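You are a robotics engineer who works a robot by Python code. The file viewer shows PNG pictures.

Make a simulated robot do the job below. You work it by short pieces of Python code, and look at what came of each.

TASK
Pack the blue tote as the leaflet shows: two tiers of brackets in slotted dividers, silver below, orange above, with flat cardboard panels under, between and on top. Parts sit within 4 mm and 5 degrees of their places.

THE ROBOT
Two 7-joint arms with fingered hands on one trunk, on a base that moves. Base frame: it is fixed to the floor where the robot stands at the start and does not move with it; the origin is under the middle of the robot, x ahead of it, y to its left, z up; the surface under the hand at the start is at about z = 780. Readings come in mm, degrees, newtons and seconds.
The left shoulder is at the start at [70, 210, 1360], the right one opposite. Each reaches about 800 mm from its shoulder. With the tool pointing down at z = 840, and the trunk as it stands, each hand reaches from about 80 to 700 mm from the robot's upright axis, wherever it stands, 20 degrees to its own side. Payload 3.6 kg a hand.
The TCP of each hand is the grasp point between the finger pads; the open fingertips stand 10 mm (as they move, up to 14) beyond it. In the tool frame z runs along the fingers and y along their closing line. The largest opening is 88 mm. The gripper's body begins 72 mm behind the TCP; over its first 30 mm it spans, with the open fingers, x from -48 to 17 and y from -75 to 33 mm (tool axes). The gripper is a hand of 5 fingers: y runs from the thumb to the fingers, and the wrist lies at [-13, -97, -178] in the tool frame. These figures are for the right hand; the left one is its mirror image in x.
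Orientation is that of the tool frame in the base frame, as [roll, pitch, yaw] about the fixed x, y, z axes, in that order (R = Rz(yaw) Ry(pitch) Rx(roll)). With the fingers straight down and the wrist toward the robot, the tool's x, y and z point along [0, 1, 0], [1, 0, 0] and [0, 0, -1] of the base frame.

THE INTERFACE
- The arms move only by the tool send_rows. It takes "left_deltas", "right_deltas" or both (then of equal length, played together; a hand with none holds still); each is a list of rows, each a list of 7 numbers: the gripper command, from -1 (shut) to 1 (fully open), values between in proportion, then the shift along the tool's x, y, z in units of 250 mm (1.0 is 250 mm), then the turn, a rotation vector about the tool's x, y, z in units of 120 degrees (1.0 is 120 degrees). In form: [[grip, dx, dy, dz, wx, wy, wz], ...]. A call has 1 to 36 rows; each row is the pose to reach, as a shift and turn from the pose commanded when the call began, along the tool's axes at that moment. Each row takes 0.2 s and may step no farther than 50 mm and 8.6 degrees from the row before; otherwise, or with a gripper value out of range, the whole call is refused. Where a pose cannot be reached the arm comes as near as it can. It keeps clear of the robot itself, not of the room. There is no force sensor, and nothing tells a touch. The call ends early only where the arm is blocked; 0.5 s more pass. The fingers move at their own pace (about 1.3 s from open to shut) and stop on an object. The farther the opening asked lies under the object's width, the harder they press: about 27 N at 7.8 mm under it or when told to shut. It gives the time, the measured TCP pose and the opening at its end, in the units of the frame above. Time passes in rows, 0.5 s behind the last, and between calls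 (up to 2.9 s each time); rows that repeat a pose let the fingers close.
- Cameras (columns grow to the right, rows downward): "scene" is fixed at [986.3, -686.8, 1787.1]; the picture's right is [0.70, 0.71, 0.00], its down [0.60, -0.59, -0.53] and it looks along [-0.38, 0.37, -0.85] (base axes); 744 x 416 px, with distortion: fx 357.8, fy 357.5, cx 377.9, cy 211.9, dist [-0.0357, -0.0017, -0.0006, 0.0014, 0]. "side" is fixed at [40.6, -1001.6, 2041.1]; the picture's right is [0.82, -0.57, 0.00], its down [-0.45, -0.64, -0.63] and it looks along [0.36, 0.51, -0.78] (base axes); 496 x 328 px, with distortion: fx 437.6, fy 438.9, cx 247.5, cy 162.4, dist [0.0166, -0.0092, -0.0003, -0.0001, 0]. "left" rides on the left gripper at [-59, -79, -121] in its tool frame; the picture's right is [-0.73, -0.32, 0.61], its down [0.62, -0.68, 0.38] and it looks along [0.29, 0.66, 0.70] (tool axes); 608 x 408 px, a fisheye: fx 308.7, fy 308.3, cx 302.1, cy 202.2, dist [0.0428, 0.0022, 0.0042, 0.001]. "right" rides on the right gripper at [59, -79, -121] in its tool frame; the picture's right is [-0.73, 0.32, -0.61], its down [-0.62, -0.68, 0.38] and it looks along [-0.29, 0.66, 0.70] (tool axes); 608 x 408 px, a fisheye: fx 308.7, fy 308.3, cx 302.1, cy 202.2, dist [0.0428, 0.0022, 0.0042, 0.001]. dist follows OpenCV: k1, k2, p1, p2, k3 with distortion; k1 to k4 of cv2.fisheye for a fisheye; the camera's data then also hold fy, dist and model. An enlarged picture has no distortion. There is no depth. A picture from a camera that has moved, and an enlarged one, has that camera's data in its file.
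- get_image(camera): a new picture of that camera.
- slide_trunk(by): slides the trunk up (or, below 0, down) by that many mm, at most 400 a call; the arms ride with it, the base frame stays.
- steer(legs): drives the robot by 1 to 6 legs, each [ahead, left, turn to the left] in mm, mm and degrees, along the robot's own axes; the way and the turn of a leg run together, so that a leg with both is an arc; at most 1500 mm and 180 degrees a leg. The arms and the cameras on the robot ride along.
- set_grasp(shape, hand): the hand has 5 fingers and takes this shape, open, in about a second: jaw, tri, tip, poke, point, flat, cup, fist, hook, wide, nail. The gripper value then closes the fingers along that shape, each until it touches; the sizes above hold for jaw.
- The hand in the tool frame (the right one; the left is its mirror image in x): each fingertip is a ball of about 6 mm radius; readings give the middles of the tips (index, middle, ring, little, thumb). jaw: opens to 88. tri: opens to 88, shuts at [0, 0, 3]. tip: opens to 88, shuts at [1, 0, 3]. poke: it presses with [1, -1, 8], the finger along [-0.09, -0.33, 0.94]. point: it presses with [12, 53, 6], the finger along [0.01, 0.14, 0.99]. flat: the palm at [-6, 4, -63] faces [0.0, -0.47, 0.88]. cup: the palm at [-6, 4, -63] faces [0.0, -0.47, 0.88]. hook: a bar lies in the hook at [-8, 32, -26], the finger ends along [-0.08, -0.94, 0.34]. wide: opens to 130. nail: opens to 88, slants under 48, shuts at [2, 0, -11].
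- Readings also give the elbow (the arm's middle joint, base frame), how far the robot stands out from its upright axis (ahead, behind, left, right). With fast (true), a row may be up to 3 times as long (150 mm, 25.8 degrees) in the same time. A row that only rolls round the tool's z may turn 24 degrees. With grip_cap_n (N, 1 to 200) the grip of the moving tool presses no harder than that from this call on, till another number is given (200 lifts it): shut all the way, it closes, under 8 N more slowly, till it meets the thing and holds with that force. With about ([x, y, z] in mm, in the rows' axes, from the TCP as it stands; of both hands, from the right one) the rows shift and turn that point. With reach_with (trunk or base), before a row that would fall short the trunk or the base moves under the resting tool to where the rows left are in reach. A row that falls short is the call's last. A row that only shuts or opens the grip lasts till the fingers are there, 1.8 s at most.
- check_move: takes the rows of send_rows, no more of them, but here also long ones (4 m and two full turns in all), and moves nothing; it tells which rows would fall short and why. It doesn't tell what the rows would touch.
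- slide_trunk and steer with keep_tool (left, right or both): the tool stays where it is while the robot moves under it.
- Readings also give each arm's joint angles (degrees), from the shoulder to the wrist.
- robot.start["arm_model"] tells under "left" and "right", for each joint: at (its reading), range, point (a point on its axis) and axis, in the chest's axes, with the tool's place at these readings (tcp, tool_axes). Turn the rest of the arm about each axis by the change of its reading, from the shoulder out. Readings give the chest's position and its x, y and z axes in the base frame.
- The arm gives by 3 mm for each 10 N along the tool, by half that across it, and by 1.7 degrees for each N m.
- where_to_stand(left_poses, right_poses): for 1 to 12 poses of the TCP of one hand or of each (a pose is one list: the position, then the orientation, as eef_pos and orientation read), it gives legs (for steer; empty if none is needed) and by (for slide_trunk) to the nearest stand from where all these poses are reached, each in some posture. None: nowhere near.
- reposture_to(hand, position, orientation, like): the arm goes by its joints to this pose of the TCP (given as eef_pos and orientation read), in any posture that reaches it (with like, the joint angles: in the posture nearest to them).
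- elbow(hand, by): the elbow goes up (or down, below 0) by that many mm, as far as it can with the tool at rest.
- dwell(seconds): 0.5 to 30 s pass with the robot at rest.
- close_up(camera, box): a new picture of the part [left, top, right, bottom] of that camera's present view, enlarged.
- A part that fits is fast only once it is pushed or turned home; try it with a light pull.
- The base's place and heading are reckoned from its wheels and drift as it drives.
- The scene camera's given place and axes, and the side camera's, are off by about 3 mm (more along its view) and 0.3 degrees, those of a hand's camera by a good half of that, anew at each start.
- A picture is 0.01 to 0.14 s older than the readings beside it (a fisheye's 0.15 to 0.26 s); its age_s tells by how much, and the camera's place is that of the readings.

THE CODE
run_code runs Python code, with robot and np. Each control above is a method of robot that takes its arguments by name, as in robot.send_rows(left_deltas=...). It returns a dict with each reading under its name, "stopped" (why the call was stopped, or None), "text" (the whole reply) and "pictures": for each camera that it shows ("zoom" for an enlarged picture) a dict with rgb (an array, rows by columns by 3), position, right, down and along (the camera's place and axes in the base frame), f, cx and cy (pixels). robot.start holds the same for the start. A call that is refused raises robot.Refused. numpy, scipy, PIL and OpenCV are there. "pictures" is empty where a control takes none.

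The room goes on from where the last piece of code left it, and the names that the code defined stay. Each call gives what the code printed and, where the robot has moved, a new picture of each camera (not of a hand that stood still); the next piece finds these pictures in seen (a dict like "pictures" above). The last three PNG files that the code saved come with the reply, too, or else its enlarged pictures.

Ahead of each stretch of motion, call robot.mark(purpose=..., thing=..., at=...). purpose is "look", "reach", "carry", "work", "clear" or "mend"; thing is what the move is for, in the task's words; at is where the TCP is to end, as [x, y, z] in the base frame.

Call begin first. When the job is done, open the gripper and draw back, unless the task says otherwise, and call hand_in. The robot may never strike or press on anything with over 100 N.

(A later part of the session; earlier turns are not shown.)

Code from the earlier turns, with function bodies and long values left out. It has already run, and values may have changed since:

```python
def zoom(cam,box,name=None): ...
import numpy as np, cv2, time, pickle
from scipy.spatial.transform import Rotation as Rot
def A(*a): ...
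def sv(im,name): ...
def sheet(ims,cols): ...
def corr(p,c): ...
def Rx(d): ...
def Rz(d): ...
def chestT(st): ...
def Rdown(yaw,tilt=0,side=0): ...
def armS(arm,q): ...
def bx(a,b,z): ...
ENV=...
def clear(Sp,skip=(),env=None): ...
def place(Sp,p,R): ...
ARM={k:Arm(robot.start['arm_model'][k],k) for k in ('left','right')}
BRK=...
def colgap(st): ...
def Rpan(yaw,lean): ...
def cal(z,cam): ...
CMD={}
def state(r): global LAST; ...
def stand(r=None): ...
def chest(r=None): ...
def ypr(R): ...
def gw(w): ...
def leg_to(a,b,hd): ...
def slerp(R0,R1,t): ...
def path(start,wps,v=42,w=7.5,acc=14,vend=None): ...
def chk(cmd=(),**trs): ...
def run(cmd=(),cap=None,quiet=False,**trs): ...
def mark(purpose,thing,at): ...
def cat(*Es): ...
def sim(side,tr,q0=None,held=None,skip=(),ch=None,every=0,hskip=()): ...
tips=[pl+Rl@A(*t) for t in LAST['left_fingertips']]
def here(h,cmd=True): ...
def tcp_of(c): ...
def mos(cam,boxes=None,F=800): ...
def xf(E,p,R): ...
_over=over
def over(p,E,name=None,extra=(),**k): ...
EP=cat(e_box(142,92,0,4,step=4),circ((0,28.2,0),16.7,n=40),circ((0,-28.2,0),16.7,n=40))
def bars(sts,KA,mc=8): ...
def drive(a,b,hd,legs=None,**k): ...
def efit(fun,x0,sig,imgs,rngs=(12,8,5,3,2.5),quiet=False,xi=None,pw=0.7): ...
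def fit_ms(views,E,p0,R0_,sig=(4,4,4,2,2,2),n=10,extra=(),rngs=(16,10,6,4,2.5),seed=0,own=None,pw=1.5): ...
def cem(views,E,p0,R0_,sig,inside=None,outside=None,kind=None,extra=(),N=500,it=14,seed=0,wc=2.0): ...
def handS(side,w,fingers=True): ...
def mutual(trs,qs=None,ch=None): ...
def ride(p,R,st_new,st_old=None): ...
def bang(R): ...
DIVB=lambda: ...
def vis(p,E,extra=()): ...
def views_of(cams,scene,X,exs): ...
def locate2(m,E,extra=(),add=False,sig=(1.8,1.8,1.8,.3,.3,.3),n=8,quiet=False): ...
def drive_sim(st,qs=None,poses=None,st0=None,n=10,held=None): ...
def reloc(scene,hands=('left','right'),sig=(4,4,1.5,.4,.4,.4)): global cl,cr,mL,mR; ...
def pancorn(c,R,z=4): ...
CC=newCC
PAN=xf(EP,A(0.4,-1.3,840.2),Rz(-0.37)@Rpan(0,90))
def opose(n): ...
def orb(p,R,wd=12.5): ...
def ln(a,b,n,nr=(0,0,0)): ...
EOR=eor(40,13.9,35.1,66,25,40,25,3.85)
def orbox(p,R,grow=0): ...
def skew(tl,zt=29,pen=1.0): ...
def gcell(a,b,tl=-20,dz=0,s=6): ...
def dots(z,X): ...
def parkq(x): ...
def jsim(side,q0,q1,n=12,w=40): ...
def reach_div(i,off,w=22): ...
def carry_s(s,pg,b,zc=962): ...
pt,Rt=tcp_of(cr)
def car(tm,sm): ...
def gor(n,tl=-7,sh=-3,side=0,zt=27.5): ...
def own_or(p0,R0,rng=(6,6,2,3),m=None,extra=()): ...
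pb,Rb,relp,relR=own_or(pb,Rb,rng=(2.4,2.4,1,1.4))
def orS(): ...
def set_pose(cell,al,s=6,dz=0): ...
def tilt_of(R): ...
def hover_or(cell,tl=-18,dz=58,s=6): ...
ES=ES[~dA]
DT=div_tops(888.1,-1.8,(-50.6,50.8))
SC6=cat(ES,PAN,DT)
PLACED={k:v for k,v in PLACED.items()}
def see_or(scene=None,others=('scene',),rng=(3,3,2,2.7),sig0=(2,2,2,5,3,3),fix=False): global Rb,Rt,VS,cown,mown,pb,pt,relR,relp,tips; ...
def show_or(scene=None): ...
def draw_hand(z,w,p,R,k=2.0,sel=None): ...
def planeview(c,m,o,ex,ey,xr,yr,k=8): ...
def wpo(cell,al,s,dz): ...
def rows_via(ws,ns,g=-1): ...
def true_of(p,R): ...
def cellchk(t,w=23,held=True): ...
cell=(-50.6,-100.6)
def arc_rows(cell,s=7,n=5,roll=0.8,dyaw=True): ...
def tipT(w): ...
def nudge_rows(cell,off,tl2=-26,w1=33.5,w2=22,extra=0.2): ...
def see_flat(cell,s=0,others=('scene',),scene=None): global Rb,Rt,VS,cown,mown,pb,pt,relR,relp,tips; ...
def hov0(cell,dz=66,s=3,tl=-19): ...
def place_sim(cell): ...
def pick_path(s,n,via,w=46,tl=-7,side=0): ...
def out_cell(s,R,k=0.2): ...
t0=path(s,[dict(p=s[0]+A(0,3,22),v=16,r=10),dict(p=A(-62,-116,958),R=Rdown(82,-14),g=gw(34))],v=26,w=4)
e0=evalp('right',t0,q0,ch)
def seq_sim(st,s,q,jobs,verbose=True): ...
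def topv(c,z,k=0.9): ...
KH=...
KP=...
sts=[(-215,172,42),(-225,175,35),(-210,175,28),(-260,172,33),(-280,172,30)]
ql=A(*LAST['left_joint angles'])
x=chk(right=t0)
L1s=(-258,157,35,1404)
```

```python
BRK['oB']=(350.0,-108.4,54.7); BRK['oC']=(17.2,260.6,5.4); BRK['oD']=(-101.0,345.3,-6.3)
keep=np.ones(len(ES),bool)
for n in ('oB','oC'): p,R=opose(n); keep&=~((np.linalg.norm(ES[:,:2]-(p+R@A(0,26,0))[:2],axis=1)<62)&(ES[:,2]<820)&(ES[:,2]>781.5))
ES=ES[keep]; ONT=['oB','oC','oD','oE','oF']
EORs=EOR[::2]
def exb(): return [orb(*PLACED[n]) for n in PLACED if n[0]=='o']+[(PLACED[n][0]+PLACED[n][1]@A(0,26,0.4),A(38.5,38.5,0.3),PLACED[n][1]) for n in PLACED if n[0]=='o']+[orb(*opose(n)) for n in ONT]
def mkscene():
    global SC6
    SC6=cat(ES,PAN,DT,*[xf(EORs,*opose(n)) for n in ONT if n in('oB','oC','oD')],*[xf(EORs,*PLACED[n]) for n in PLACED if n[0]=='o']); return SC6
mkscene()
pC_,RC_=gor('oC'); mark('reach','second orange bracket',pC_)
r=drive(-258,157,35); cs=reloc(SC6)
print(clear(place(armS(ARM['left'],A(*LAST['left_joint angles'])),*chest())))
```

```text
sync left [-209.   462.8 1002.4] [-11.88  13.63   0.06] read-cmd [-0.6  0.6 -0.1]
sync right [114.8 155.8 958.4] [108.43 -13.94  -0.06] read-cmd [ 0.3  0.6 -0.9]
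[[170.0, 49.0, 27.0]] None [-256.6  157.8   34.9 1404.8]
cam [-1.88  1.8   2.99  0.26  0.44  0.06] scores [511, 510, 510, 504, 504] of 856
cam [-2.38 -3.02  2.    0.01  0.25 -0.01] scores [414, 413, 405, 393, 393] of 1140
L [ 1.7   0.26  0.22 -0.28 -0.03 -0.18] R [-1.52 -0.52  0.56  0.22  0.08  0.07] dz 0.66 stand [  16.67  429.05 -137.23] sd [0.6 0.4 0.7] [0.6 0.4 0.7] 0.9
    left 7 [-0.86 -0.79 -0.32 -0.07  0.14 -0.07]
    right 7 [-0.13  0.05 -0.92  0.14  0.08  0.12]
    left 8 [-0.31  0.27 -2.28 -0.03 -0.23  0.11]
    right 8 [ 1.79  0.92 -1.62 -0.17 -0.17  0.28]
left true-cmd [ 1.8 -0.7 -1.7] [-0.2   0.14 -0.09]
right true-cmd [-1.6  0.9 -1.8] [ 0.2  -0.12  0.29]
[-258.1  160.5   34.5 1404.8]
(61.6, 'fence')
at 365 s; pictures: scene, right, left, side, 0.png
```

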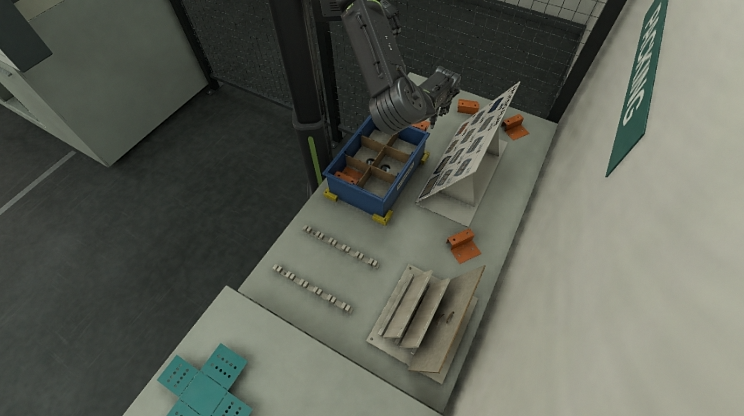

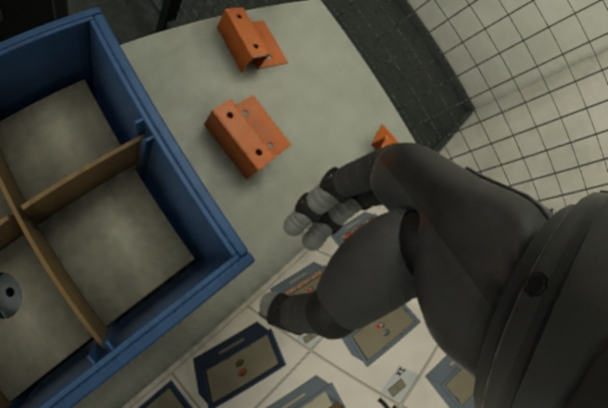

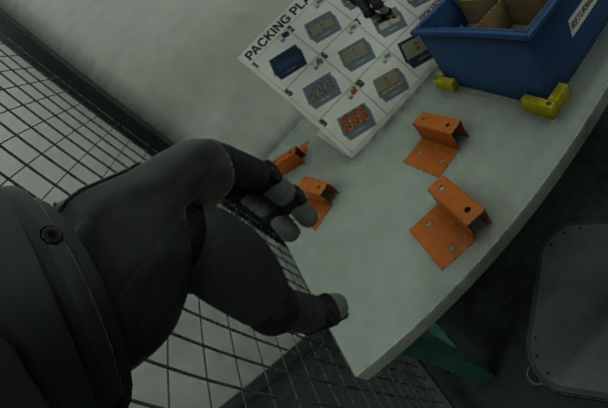

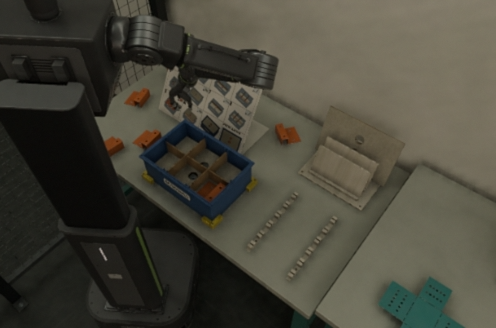

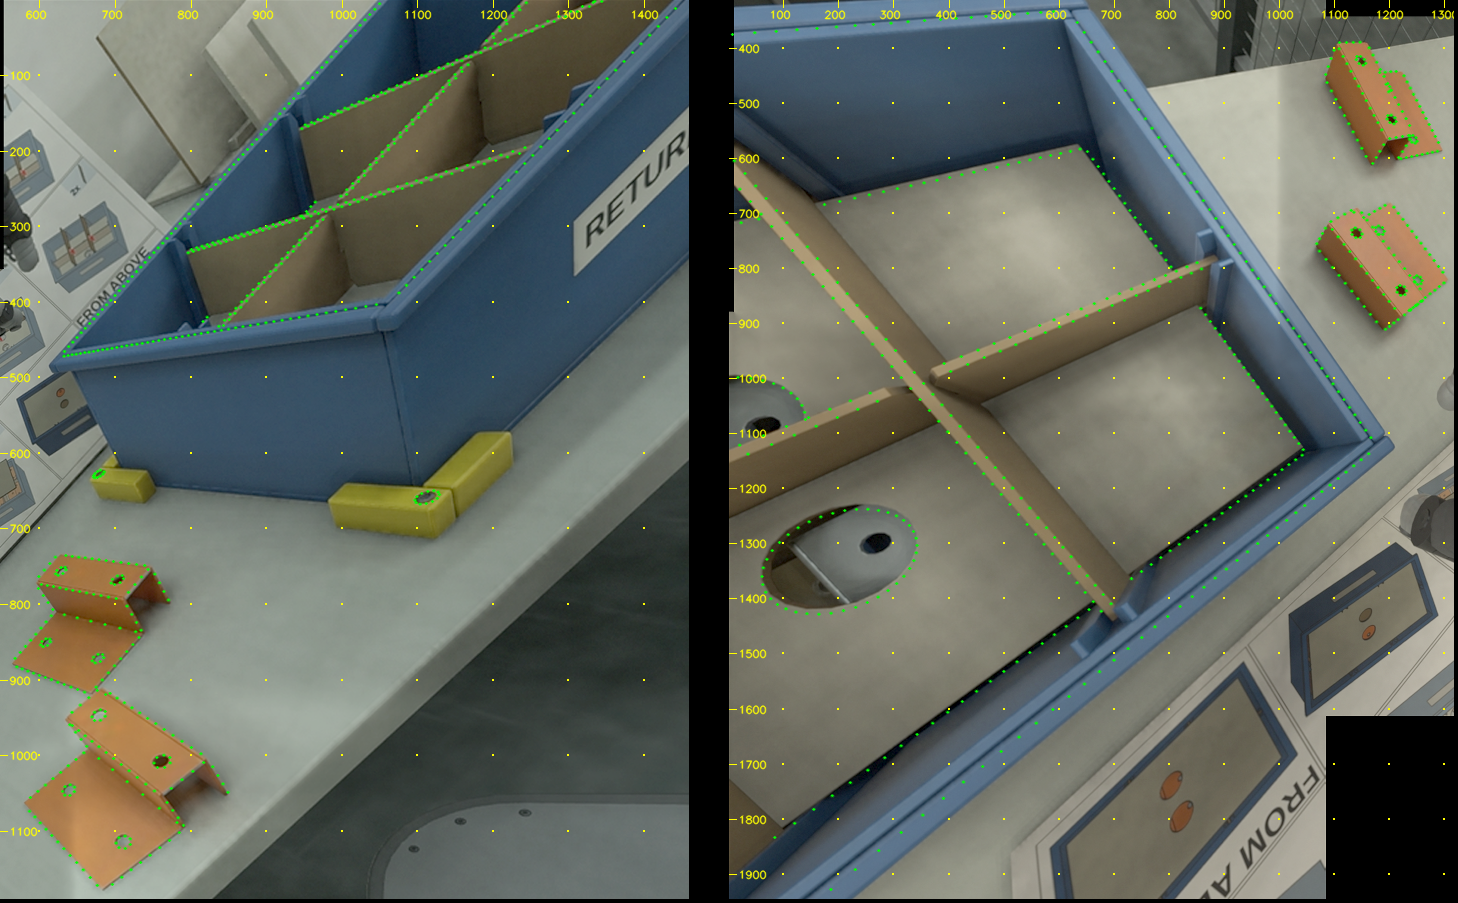

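```python
mR=cs['right'][1]; mL=cs['left'][1]; exs=DIVB()+exb(); base_=cat(ES,*[xf(EOR,*opose(n)) for n in ('oC','oD')])
cr=locate2(mR,cat(base_,DT),extra=exs,sig=(4,4,3,.5,.5,.5),n=12); cl=locate2(mL,cat(base_,DT),extra=exs,sig=(4,4,3,.5,.5,.5),n=8); zs=cal(zoom('scene',[315,100,439,215]),'scene'); zd=cal(zoom('side',[130,110,265,230]),'side')
c,R=fit_ms([(cr,mR),(zs,zs),(zd,zd)],EP,A(0.4,-1.3,840.2),Rz(-0.37)@Rpan(0,90),sig=(2,2,.4,.1,.1,.7),n=8,extra=exs,rngs=(24,14,8,4,2.5),pw=1); print(c.round(1),pancorn(c,R).round(1).tolist())
cP2f,RP2f=c,R
sv(over(cr,cat(base_,DT,xf(EP,c,R)),w=1000,mg=10,gamma=0.6,extra=exs),'0.png'); sv(sheet([over(z,cat(ES[ES[:,2]>890],DT,xf(EP,c,R)),w=800,mg=20,gamma=0.6,extra=exs) for z in (zs,zd)],2),'1.png')
```

```text
cam [ 0.97 -0.74 -0.86  0.07 -0.15 -0.43] scores [525, 524, 524, 524, 523] of 1007
cam [ 0.69 -0.18  2.1   0.04  0.18 -0.13] scores [681, 679, 679, 678, 678] of 1030
scores [234, 231, 231, 231, 231, 230] fit [-1.31  0.1  -1.31  0.36  0.22 -0.87] sd [0.04 0.05 0.1  0.07 0.07 0.03] n [146, 77, 141] inl 0.73 med 0.69
[  0.5  -2.6 841.5] [[-92.8, 138.6, 838.6], [-90.3, -145.4, 837.5], [91.2, 140.2, 837.5], [93.7, -143.8, 836.4]]
at 365 s; pictures: 0.png, 1.png
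```

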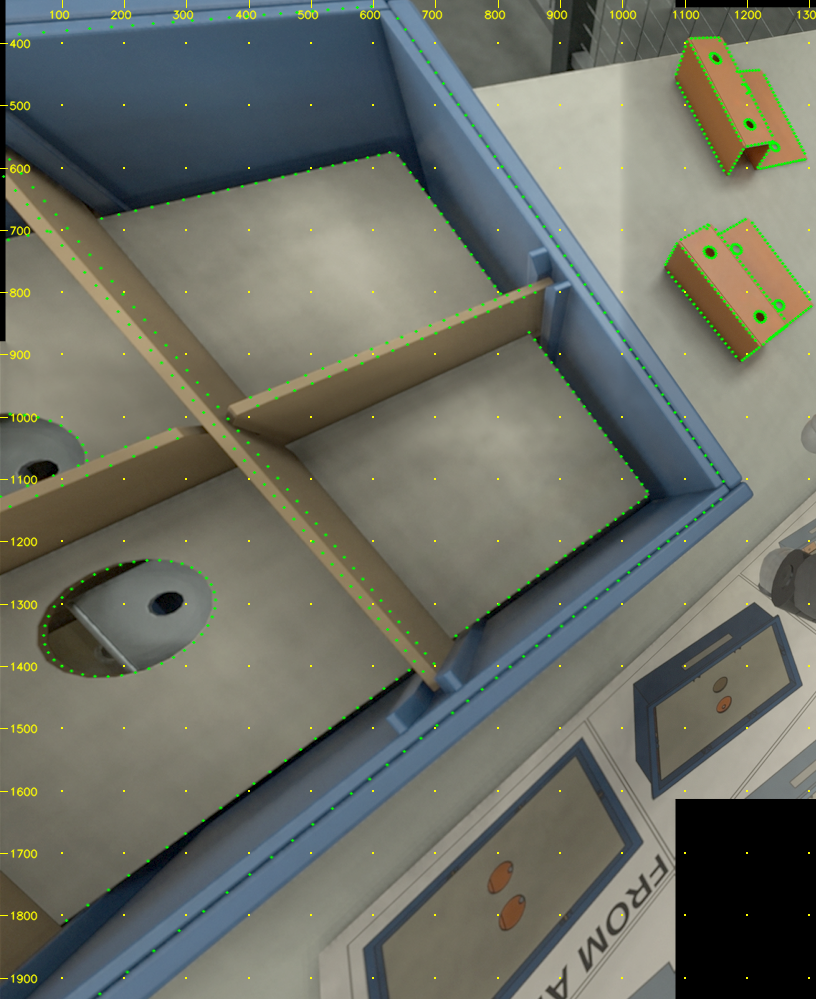

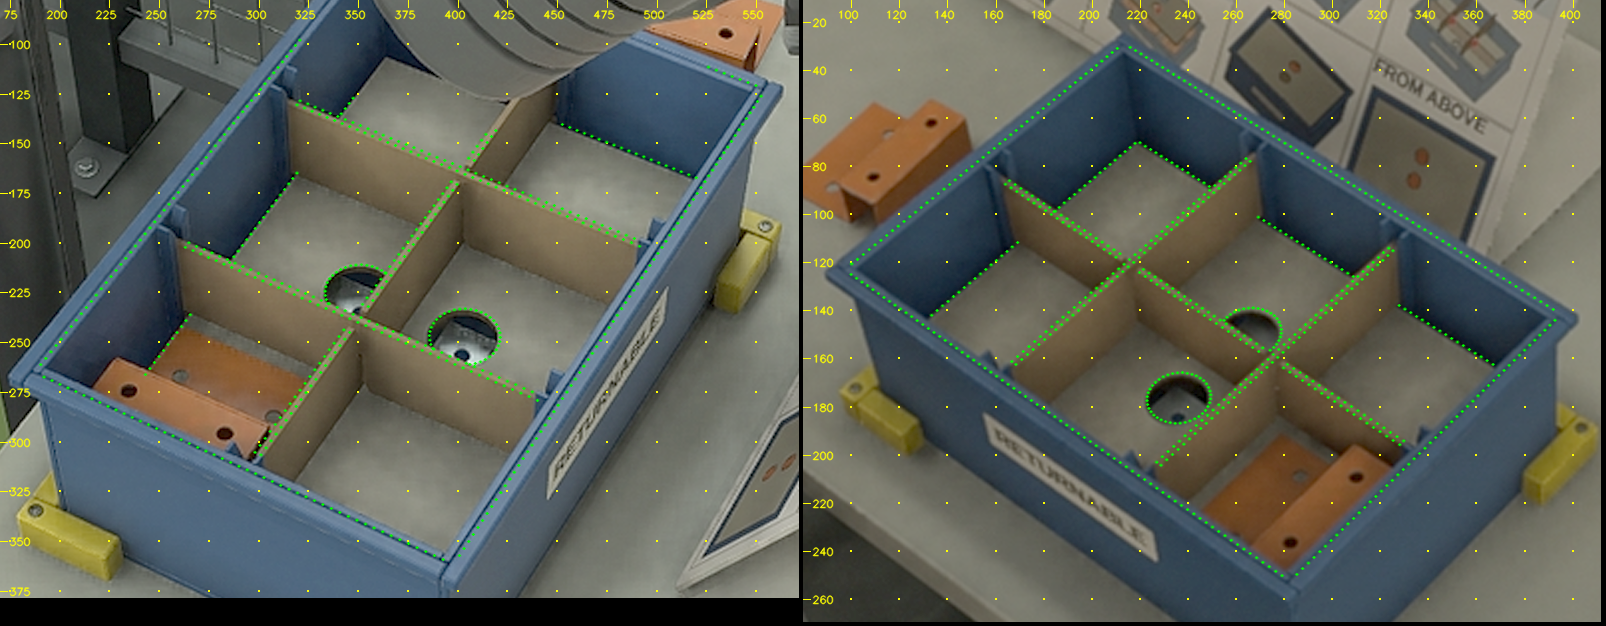

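```python
def dtop(aL,b3,b4,y3=0,y4=0,yL=0,z=888.1,hw=1.4):
    o=[]
    for s in (-hw,hw):
        for b,y in ((b3,y3),(b4,y4)): o.append(ln((-93,b+s-y,z),(93,b+s+y,z),44))
        for b0,b1 in ((-143,-57),(-44,44),(57,143)): o.append(ln((aL+s+yL*b0/143,b0,z),(aL+s+yL*b1/143,b1,z),20))
    return cat(*o)
def scene_of(x): return cat(ES,dtop(-1.8+x[0],50.8+x[1],-50.6+x[2],x[3],x[4],x[5],888.1+x[6]),xf(EP,A(0.5+x[7],-2+x[8],840.2+x[10]),Rz(0.5+x[9])@Rpan(0,90)),*[xf(EOR,*opose(n)) for n in ('oC','oD')])
cams=[(cr,mR),(cl,mL),(zs,zs),(zd,zd)]; E0=scene_of(np.zeros(11)); mk=[vis(c,E0,exs) for c,m in cams]
def f_(x):
    E=scene_of(x[:11]); return [(corr(c,x[11+6*i:17+6*i]),E[k]) for i,((c,m),k) in enumerate(zip(cams,mk))]
sg=np.r_[1,1,1,.5,.5,.5,.5,1.5,1.5,.5,.5,[2,2,2,.3,.3,.3]*2,[.7,.7,1,.02,.02,.1]*2]
x=efit(f_,np.zeros(35),sg,[m for c,m in cams],(12,8,5,3,2.5),True,None,1.0); print(x[:11].round(2)); print(x[11:].reshape(-1,6).round(2))
sv(_over(*f_(x)[0],None,w=1000,mg=10,gamma=0.6),'0.png')
```

```text
[ 1.58 -0.2   1.42  0.78  0.55 -0.81 -1.06  0.31  0.57  0.08 -0.38]
[[-0.93  1.63  2.98  0.37  0.09  0.04]
 [ 1.69 -2.6  -1.57 -0.3  -0.31  0.13]
 [ 1.61  0.26  0.81  0.01  0.02 -0.21]
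 [ 0.91 -0.69 -0.62  0.01 -0.01 -0.07]]
at 365 s; pictures: 0.png
```

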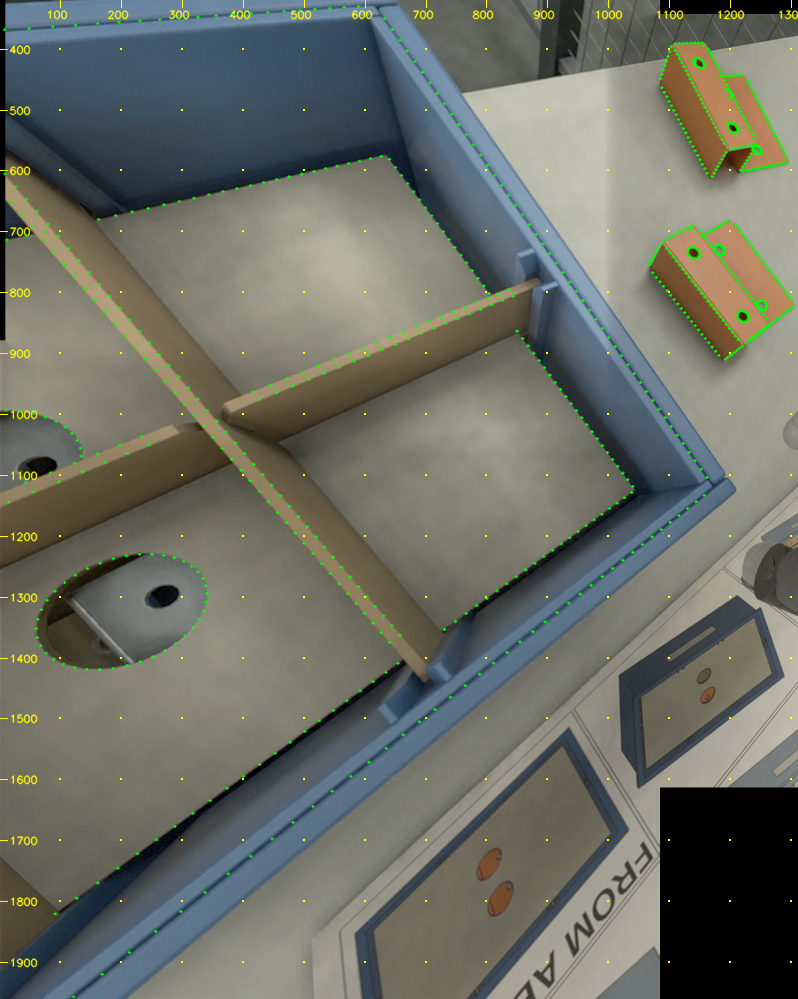

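```python
DT=dtop(-1.8+x[0],50.8+x[1],-50.6+x[2],x[3],x[4],x[5],888.1+x[6]); PAN=xf(EP,A(0.5+x[7],-2+x[8],840.2+x[10]),Rz(0.5+x[9])@Rpan(0,90)); FL2=839.9
CC['S']=CC['S']+x[23:29]; CC['D']=CC['D']+x[29:35]; RIM=ES[ES[:,2]>890]
ENV['L2']=bx((-1.7,1.3),(-149,149),(840,887.5)); ENV['S3']=bx((-99,99),(49.1,52.1),(840,887.5)); ENV['S4']=bx((-99,99),(-50.9,-47.9),(840,887.5))
def mkscene():
    global SC6
    SC6=cat(RIM,PAN,DT,*[xf(EORs,*PLACED[n]) for n in PLACED if n[0]=='o' and 0]); return SC6
mkscene()
pg,Rg=gor('oC'); pg=pg+A(0.8,-0.5,0.8); s=here('right')
t1=path(s,[dict(p=A(pg[0]+8,pg[1]-6,925),R=slerp(s[1],Rg,0.85),g=gw(46),r=50),dict(p=pg+A(0,0,42),R=Rg,r=22),dict(p=pg,v=14)],v=34)
sim('right',t1,skip=('oC','oCf'),every=2); x=chk(right=t1); mutual({'right':t1,'left':[here('left',True)]*len(t1)})
```

```text
right 10 rows arm (49.2, 'toteL')@9 self (150.0, 'chest')@3 hand (15.6, 'table')@9 held - short 0.0 psi [88, 83, 77, 69, 61, 58, 56, 56, 56, 56] end [ 11.  35. -70.  93.  23. -35.   2.]
    0 [105. 166. 955.] ((144.3, 'leaf'), (184.0, 'chest'), (43.9, 'toteL'), (999, '')) [ 23.  64. -68. 121.  53. -48. -18.]
    2 [ 67. 207. 941.] ((171.6, 'leaf'), (159.1, 'chest'), (39.8, 'toteL'), (999, '')) [ 20.  56. -68. 121.  41. -50.  -5.]
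    4 [ 27. 249. 916.] ((155.2, 'toteL'), (152.9, 'chest'), (54.6, 'toteL'), (999, '')) [ 15.  45. -68. 117.  28. -51.   4.]
    6 [ 16. 260. 855.] ((93.9, 'toteL'), (173.3, 'chest'), (56.9, 'toteL'), (999, '')) [ 12.  39. -69. 104.  23. -43.   4.]
    8 [ 15. 260. 819.] ((58.6, 'toteL'), (164.6, 'chest'), (25.4, 'table'), (999, '')) [ 11.  36. -70.  96.  23. -37.   2.]
check(10 rows): every row is in reach
arms apart 247 @5 [310, 310, 302, 273, 251, 247, 251, 258, 263, 267]
at 365 s; pictures: scene, side
```

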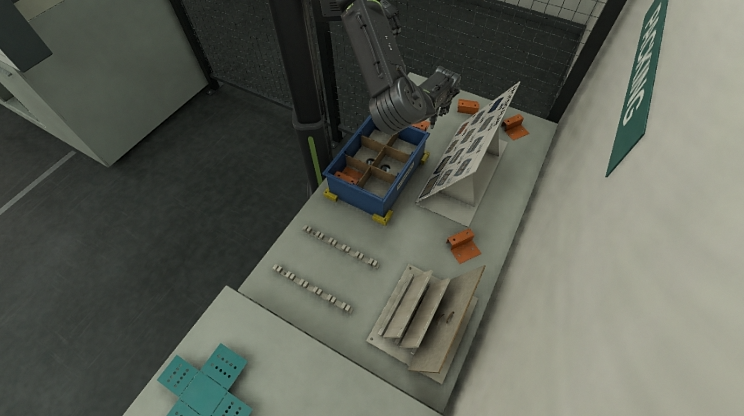

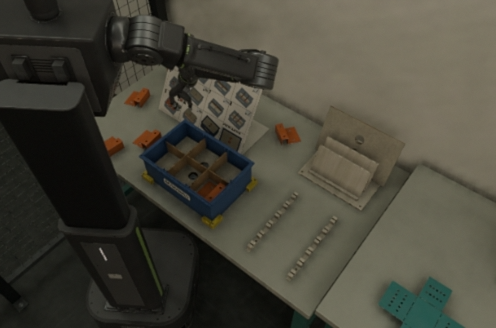

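```python
def gor(n,tl=-7,sh=-3,side=0,zt=27.5):
    p,R=opose(n); pk_,Rk_,w=skew(tl,zt); return p+R@(pk_+A(sh,2.2,0)),R@Rdown(90,tl,side)
pg,Rg=gor('oC'); pg=pg+A(0.8,-0.5,0.5); s=here('right')
t1=path(s,[dict(p=A(pg[0]+8,pg[1]-6,925),R=slerp(s[1],Rg,0.85),g=gw(46),r=50),dict(p=pg+A(0,0,42),R=Rg,r=22),dict(p=pg,v=14)],v=34)
mark('reach','second orange bracket',pg); r=run(cmd=('right',),right=t1+[(pg,Rg,-1)],cap=9)
pb,Rb,relp,relR=own_or(*opose('oC'),rng=(5,5,2,3))
def hover_or(cell,tl=-16,dz=64,s=3):
    y=ypr(relR.T); al=-tl+y[1]+2; p,R=set_pose(cell,al,s,dz); Rh=Rx(-(al-2))@relR.T; return p-Rh@relp,Rh
cell=(50.4,0.7); ph,Rh=hover_or(cell); print(ph.round(1),ypr(Rh).round(1)); s=here('right')
t2=path(s,[dict(p=s[0]+A(0,0,30),v=14,r=15),dict(p=s[0]+A(0,-12,158),R=slerp(s[1],Rh,0.2),r=70),dict(p=ph+A(0,22,18),R=slerp(s[1],Rh,0.95),r=20),dict(p=ph,R=Rh)],w=6.5,acc=10)
sim('right',t2,held=place(orS(),relp,relR),skip=('oC','oCf'),hskip=('oC','oCf'),every=2); x=chk(right=t2)
```

```text
t 368.8 stopped None stand [-258.1  160.5   34.5 1405.5]
  right [ 14.5 260.4 811.7] [95.2 -7.1 -0.1] w 22.7 q [ 10.  34. -70.  94.  22. -36.   2.] psi 55
   err [-0.3 -1.9  2.6] [-0.09 -0.11 -0.17]
grid [103, 103, 86, 82]
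scores [91, 91, 90, 56] fit [-0.02 -0.   -0.04  0.    0.08 -0.02] sd [0.08 0.13 0.22 0.07 0.13 0.08] n [108] inl 0.88 med 0.27
[ 18.2 260.4 779. ] [ 5.  -0.4 -0.3] TCP in bracket [-3.4  2.1 30.1] [90.3 -6.6 -0.3] tips [[-10.7, 19.0, 25.5], [3.1, 18.4, 25.8], [-3.3, -17.3, 28.9]]
[ 47.  -14.  946.3] [ 90.4 -16.   -0.2]
right 14 rows arm (58.8, 'toteL')@0 self (106.6, 'chest')@6 hand (27.7, 'table')@0 held (6.7, 'rib1')@13 short 0.0 psi [55, 55, 56, 70, 100, 133, 148] end [ -9.  91. -66. 129.   8. -21.  30.]
    0 [ 15. 262. 819.] ((58.8, 'toteL'), (162.5, 'chest'), (27.7, 'table'), (7.1, 'table')) [ 11.  35. -70.  95.  23. -37.   2.]
    2 [ 15. 261. 854.] ((92.7, 'toteL'), (170.9, 'chest'), (62.5, 'table'), (37.1, 'oD')) [ 11.  38. -68. 103.  23. -43.   4.]
    4 [ 15. 253. 923.] ((161.1, 'toteL'), (141.3, 'chest'), (80.1, 'toteL'), (71.2, 'toteL')) [ 12.  44. -66. 119.  24. -55.   8.]
    6 [ 23. 191. 966.] ((207.2, 'ribL'), (106.6, 'chest'), (60.8, 'toteL'), (37.9, 'toteL')) [  9.  57. -63. 132.  27. -56.  11.]
    8 [ 33. 110. 965.] ((206.0, 'fin1'), (134.9, 'chest'), (63.1, 'ribL'), (28.0, 'toteL')) [  2.  73. -62. 135.  25. -44.  14.]
    10 [ 44.  33. 965.] ((205.1, 'fin1'), (183.2, 'chest'), (66.5, 'rib1'), (28.4, 'toteF')) [ -5.  87. -63. 135.  18. -30.  21.]
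    12 [ 47.  -8. 951.] ((199.8, 'rib2'), (219.1, 'chest'), (57.8, 'toteF'), (11.0, 'rib1')) [ -8.  91. -66. 130.  10. -22.  28.]
check(14 rows): every row is in reach
at 369 s; pictures: scene, right, side, 0.png
```

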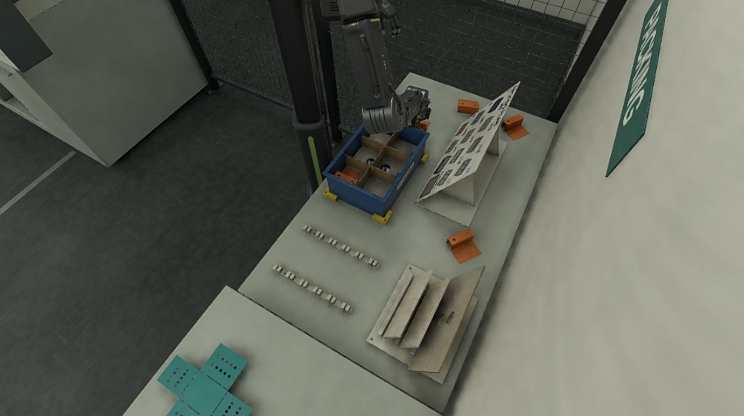

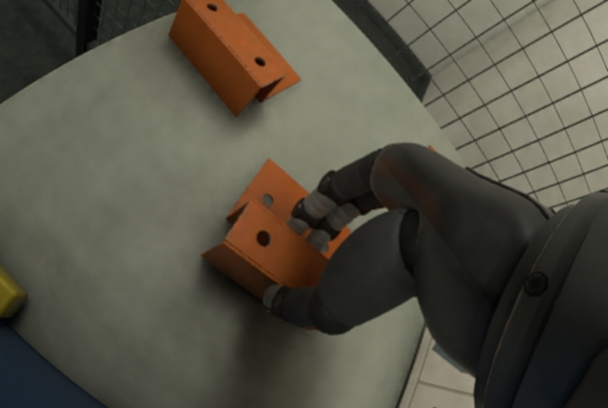

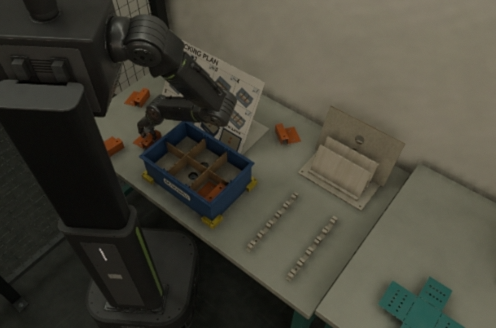

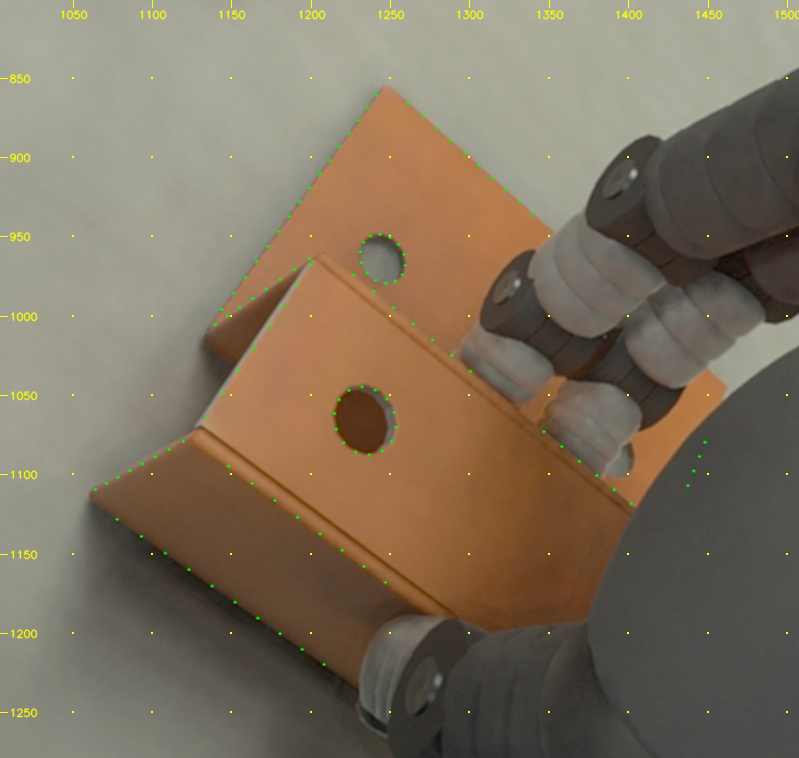

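```python
for k in ('oC','oCf'): ENV.pop(k)
ONT.remove('oC'); mark('carry','second orange bracket',ph-A(0,0,82)); r=run(cmd=('right',),right=t2)
see_or(others=('scene','side')); show_or()
```

```text
t 372.9 stopped None stand [-258.1  160.5   34.5 1405.3]
  right [ 47.7 -14.1 946.9] [ 90.4 -16.   -0.1] w 22.4 q [ -9.  91. -66. 130.   7. -22.  30.] psi 151
   err [ 0.7 -0.1  0.7] [-0.    0.12  0.01]
scores [88, 88, 87, 87, 87, 87] fit [-0.55 -0.29  0.59 -0.08 -0.06 -0.04] sd [0.07 0.13 0.23 0.08 0.13 0.07] n [108] inl 0.88 med 0.29
cam [ 2.12 -0.87  0.24  0.03  0.09 -0.45] scores [506, 506, 505, 505, 505] of 661
own [ 51.2 -20.5 918.2] [  0.8 -11.7  -0.6]
scores [227, 224, 224, 175] fit [ 1.1   1.4  -2.44  0.23  0.28  0.66] sd [0.06 0.09 0.09 0.07 0.1  0.08] n [92, 139, 138] inl 0.63 med 0.73
true-cmd [1.4 2.1 1.2] ridge [ 52.3 -19.6 915.5] [  1.4 -11.4  -1. ] tilt 11.4 edge [[10.5, 44.1, 903.2], [90.5, 46.1, 901.7]] 
 hand in it [-4.3  1.2 32.8] [89.  -4.6 -1.4] tips [[-11.2, 18.5, 28.7], [2.6, 17.5, 29.3], [-4.6, -18.1, 31.0]]
at 373 s; pictures: scene, right, side, 0.png, 1.png
```

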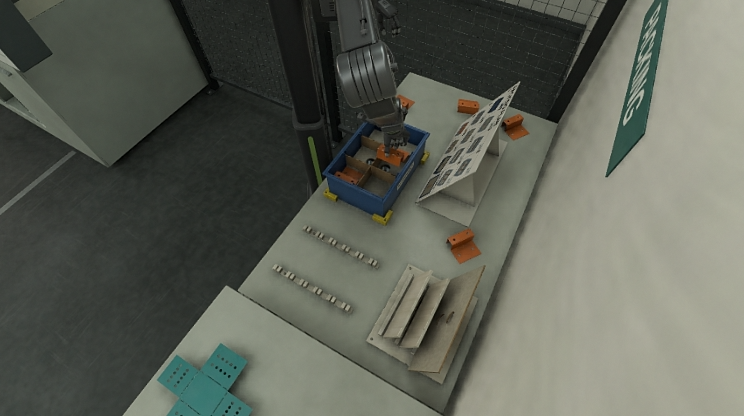

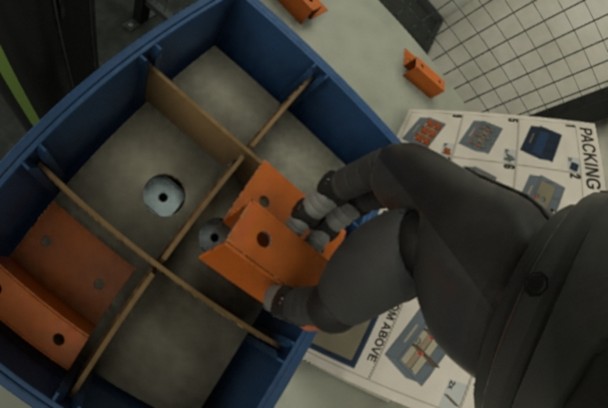

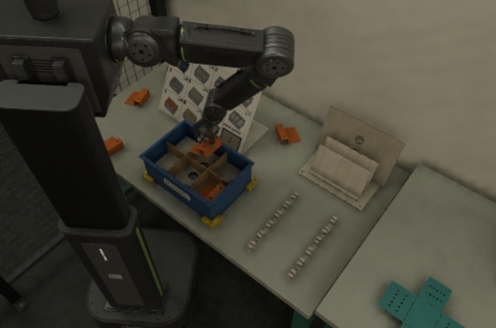

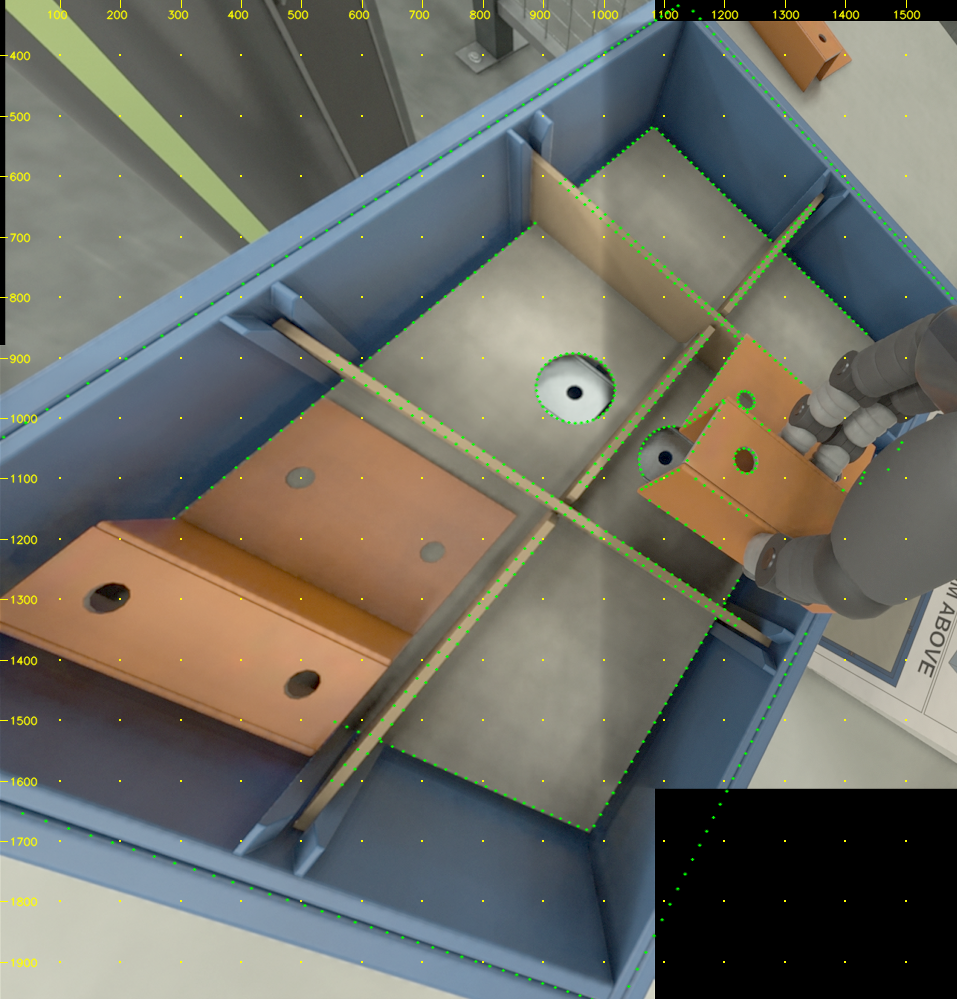

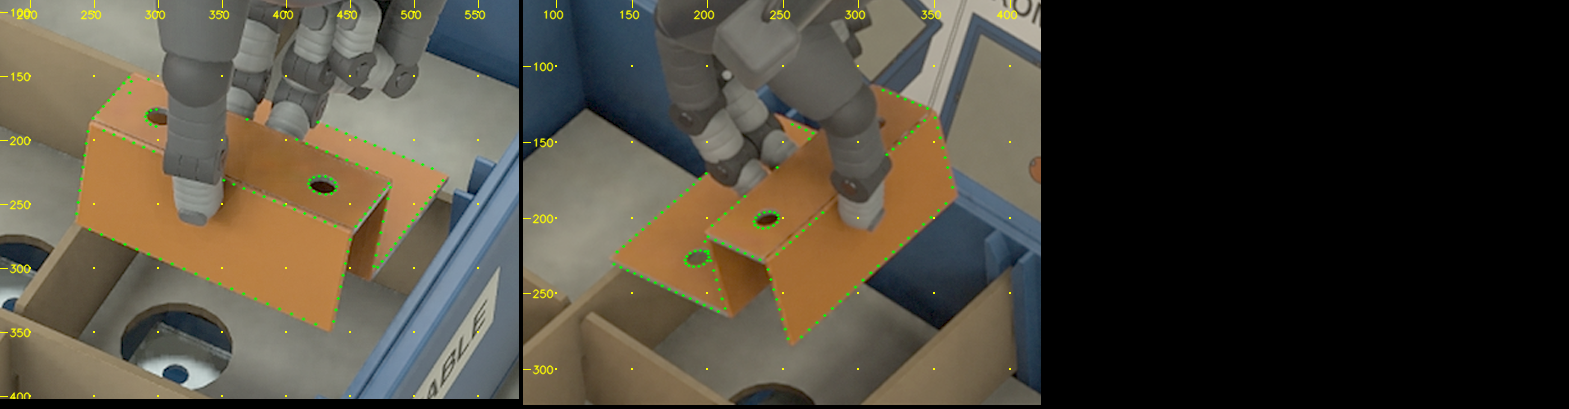

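```python
def joint(flat=False,scene=None,quiet=False):
    global cown,pt,Rt,pb,Rb,relp,relR,tips,VS
    scene=SC6 if scene is None else scene; ex=[orb(pb,Rb)]+DIVB()+exb(); exs=DIVB()+orbox(pb,Rb,1)+exb(); Eo=xf(EOR,pb,Rb); p0,R0=pb.copy(),Rb.copy()
    mk=[(vis(c,Eo,ex),vis(c,scene,exs)) for c,m in VS]
    def ob(x): return p0+x[:3],Rot.from_rotvec(np.radians(x[3:6])).as_matrix()@R0
    def f_(x):
        E=xf(EOR,*ob(x)); return [(corr(c,x[6+6*i:12+6*i]),np.vstack([E[a],scene[b]])) for i,((c,m),(a,b)) in enumerate(zip(VS,mk))]
    sg=np.r_[[2,2,.3,.2,.2,1] if flat else [2,2,2,1,1,1],[2,2,2,.3,.3,.3],[.5,.5,.5,.01,.01,.05]*(len(VS)-1)]
    x=efit(f_,np.zeros(len(sg)),sg,[m for c,m in VS],(7,5,3,2.5),True,None,1.0); pb,Rb=ob(x); VS=[(corr(c,x[6+6*i:12+6*i]),m) for i,(c,m) in enumerate(VS)]; cown=VS[0][0]; pt,Rt=tcp_of(cown)
    relp,relR=Rt.T@(pb-pt),Rt.T@Rb; tips=np.array([relR.T@(A(*x_)-relp) for x_ in np.array(LAST['right_fingertips'])[[0,1,4]]]); c=pb+Rb@A(0,26,0)
    print('joint',x[:12].round(1),[x[6+6*i:9+6*i].round(1).tolist() for i in range(1,len(VS))]); print(' true-cmd',(pt-CMD['right'][0]).round(1),'centre',c.round(1),bang(Rb).round(1),'edge',[(pb+Rb@A(x_,66,0)).round(1).tolist() for x_ in (-40,40)],'\n hand in it',(-relR.T@relp).round(1),ypr(relR.T).round(1),'tips',tips.round(1).tolist())
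def see_or(scene=None,others=('scene',),sig0=(2,2,2,5,3,3)):
    global cown,mown,relp,relR,pt,Rt,pb,Rb,tips,VS
    scene=SC6 if scene is None else scene; mown=mos('right'); c0=cal(mown,'right'); pt,Rt=tcp_of(c0); p,R=pt+Rt@relp,Rt@relR
    ex=[orb(p,R,10)]+DIVB(); p,R=cem([(c0,mown)],EOR,p,R,sig0,extra=ex,N=600); ex=[orb(p,R)]+DIVB()
    p,R=fit_ms([(c0,mown)],EOR,p,R,sig=(1,1,1,2,1.5,1.5),n=8,extra=ex,rngs=(10,6,4,2.5),pw=1); relp,relR=Rt.T@(p-pt),Rt.T@R
    exs=DIVB()+orbox(p,R,1)+exb(); cown=locate2(mown,scene,extra=exs,sig=(2,2,2,.35,.35,.35),n=10); pt,Rt=tcp_of(cown); pb,Rb=pt+Rt@relp,Rt@relR; print('own centre',(pb+Rb@A(0,26,0)).round(1),bang(Rb).round(1),'hand in it',(-relR.T@relp).round(1))
    VS=[(cown,mown)]+views_of(others,scene,pb+A(0,20,10),exs); joint(scene=scene); show_or(scene)
see_or(others=('scene','side'),sig0=(2,2,3,3,2,2))
```

```text
scores [90, 89, 89, 88, 88, 88] fit [-0.6  -0.49  0.97 -0.1  -0.15 -0.07] sd [0.07 0.12 0.22 0.08 0.12 0.07] n [110] inl 0.86 med 0.29
cam [ 2.12 -0.86  0.23  0.03  0.09 -0.45] scores [506, 506, 506, 506, 506] of 661
own centre [ 50.8   5.  912.9] [  0.8 -11.6  -0.6] hand in it [-3.1  2.4 30.5]
joint [ 0.7  1.1 -2.5  0.3  0.1  0.3  0.6  0.3  0.1  0.  -0.1  0. ] [[-0.2, -0.3, 0.2], [-0.1, -0.4, -0.0]]
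 true-cmd [1.7 2.1 1.2] centre [ 51.4   6.1 910.5] [  1.1 -11.3  -0.7] edge [[10.6, 44.5, 903.2], [90.6, 46.0, 902.1]] 
 hand in it [-3.6  1.1 32.7] [89.5 -4.8 -1. ] tips [[-10.6, 18.3, 28.5], [3.2, 17.4, 29.0], [-3.7, -18.2, 30.9]]
at 373 s; pictures: 0.png, 1.png
```

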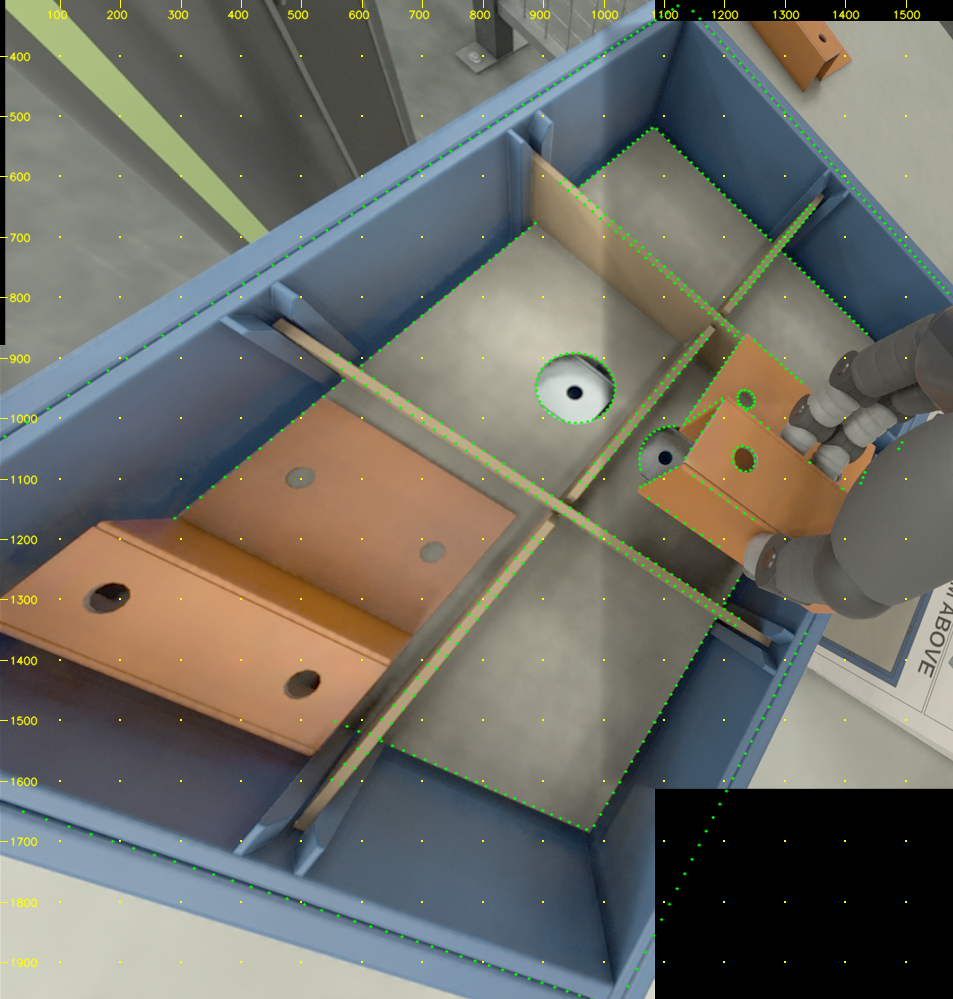

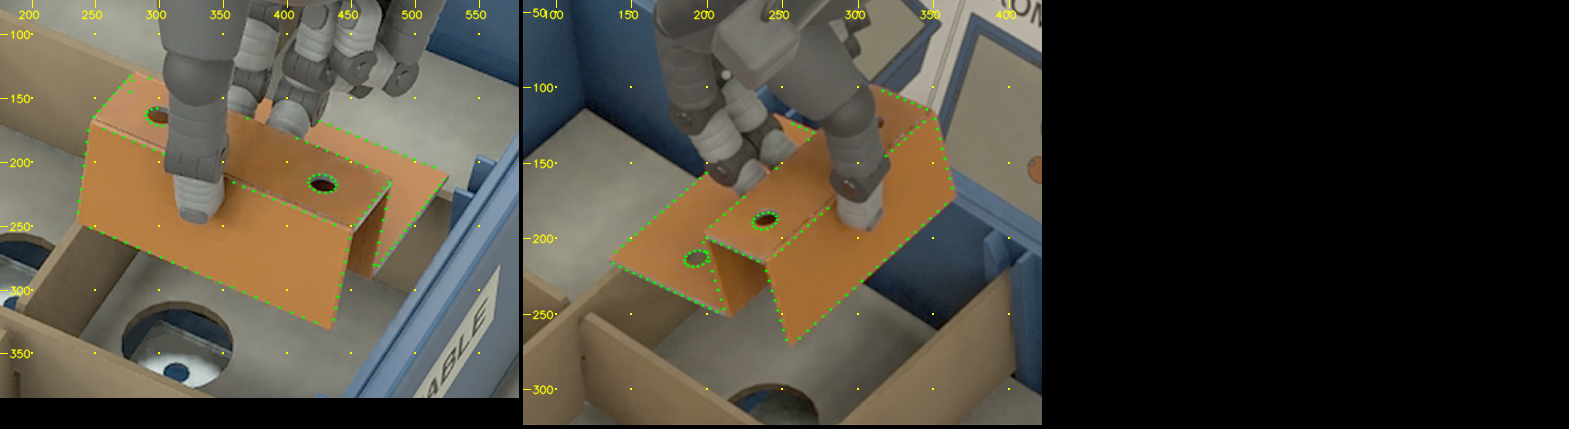

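```python
def lower_rows(cell,tl=21,s=5.5):
    al=tl+ypr(relR.T)[1]; a0=tilt_of(Rb); dz0=(pb+Rb@A(0,66,0))[2]-FL2
    return rows_via([wpo(cell,a0+(al-a0)*0.4,2,dz0-7),wpo(cell,a0+(al-a0)*0.8,2,dz0-21),wpo(cell,al,3,17),wpo(cell,al,s-0.5,6),wpo(cell,al,s,2.8)],[1,1,2,1,1])
cell=(50.4,0.3); t=lower_rows(cell); print([x[0].round(1).tolist() for x in t],ypr(t[-1][1]).round(1)); cellchk(t); sim('right',t); x=chk(right=t)
assert 'every row is in reach' in x['text']
r=run(cmd=('right',),right=t); see_or(others=('scene','side'),sig0=(1.5,1.5,2,3,2,2))
```

```text
[[45.2, -15.4, 941.1], [45.2, -13.8, 929.0], [45.2, -12.9, 917.1], [45.2, -11.9, 905.2], [45.2, -9.9, 894.2], [45.2, -9.4, 891.0]] [ 89.  -20.9  -1.1]
hand [(49.7, 'toteF'), (43.1, 'S4'), (32.9, 'S4'), (23.9, 'S4'), (15.7, 'S3'), (12.7, 'S3')]
held [(3.7, 'rib1'), (3.6, 'rib1'), (3.6, 'rib1'), (3.6, 'rib1'), (3.5, 'S3'), (3.0, 'S3')]
right 6 rows arm (144.6, 'rib2')@5 self (218.0, 'chest')@1 hand (20.2, 'S3')@5 held - short 0.0 psi [148, 144, 143, 141, 140, 139] end [ -7.  79. -66. 120.  14. -29.  20.]
check(6 rows): every row is in reach
t 374.6 stopped None stand [-258.1  160.5   34.5 1405.3]
  right [ 46.9  -8.8 892.7] [ 89.1 -20.6  -1. ] w 22.4 q [ -7.  79. -67. 121.  14. -29.  21.] psi 141
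   err [1.7 0.6 1.8] [0.29 0.11 0.  ]
scores [77, 77, 77, 77, 77, 77] fit [-0.48 -0.64  1.5  -0.21 -0.48  0.09] sd [0.08 0.13 0.23 0.09 0.14 0.08] n [108] inl 0.76 med 0.46
cam [ 3.66  0.55  0.71  0.3   0.13 -0.39] scores [423, 423, 318, 313, 297] of 664
own centre [ 51.4   7.3 856.7] [  0.  -16.3   0.1] hand in it [-3.   2.5 30.1]
joint [ 0.5  0.4 -2.   0.2 -0.   0.2  0.   0.   0.   0.  -0.   0. ] [[-0.2, 0.0, -0.5], [-0.2, -0.2, 0.1]]
 true-cmd [3.2 2.6 1.2] centre [ 51.9   7.7 854.8] [  0.2 -16.1   0.1] edge [[11.7, 46.0, 843.6], [91.7, 46.3, 843.8]] 
 hand in it [-3.5  1.7 31.9] [89.4 -4.6 -0.8] tips [[-10.4, 18.9, 27.8], [3.4, 18.0, 28.3], [-3.6, -17.6, 30.0]]
at 375 s; pictures: scene, right, side, 0.png, 1.png
```

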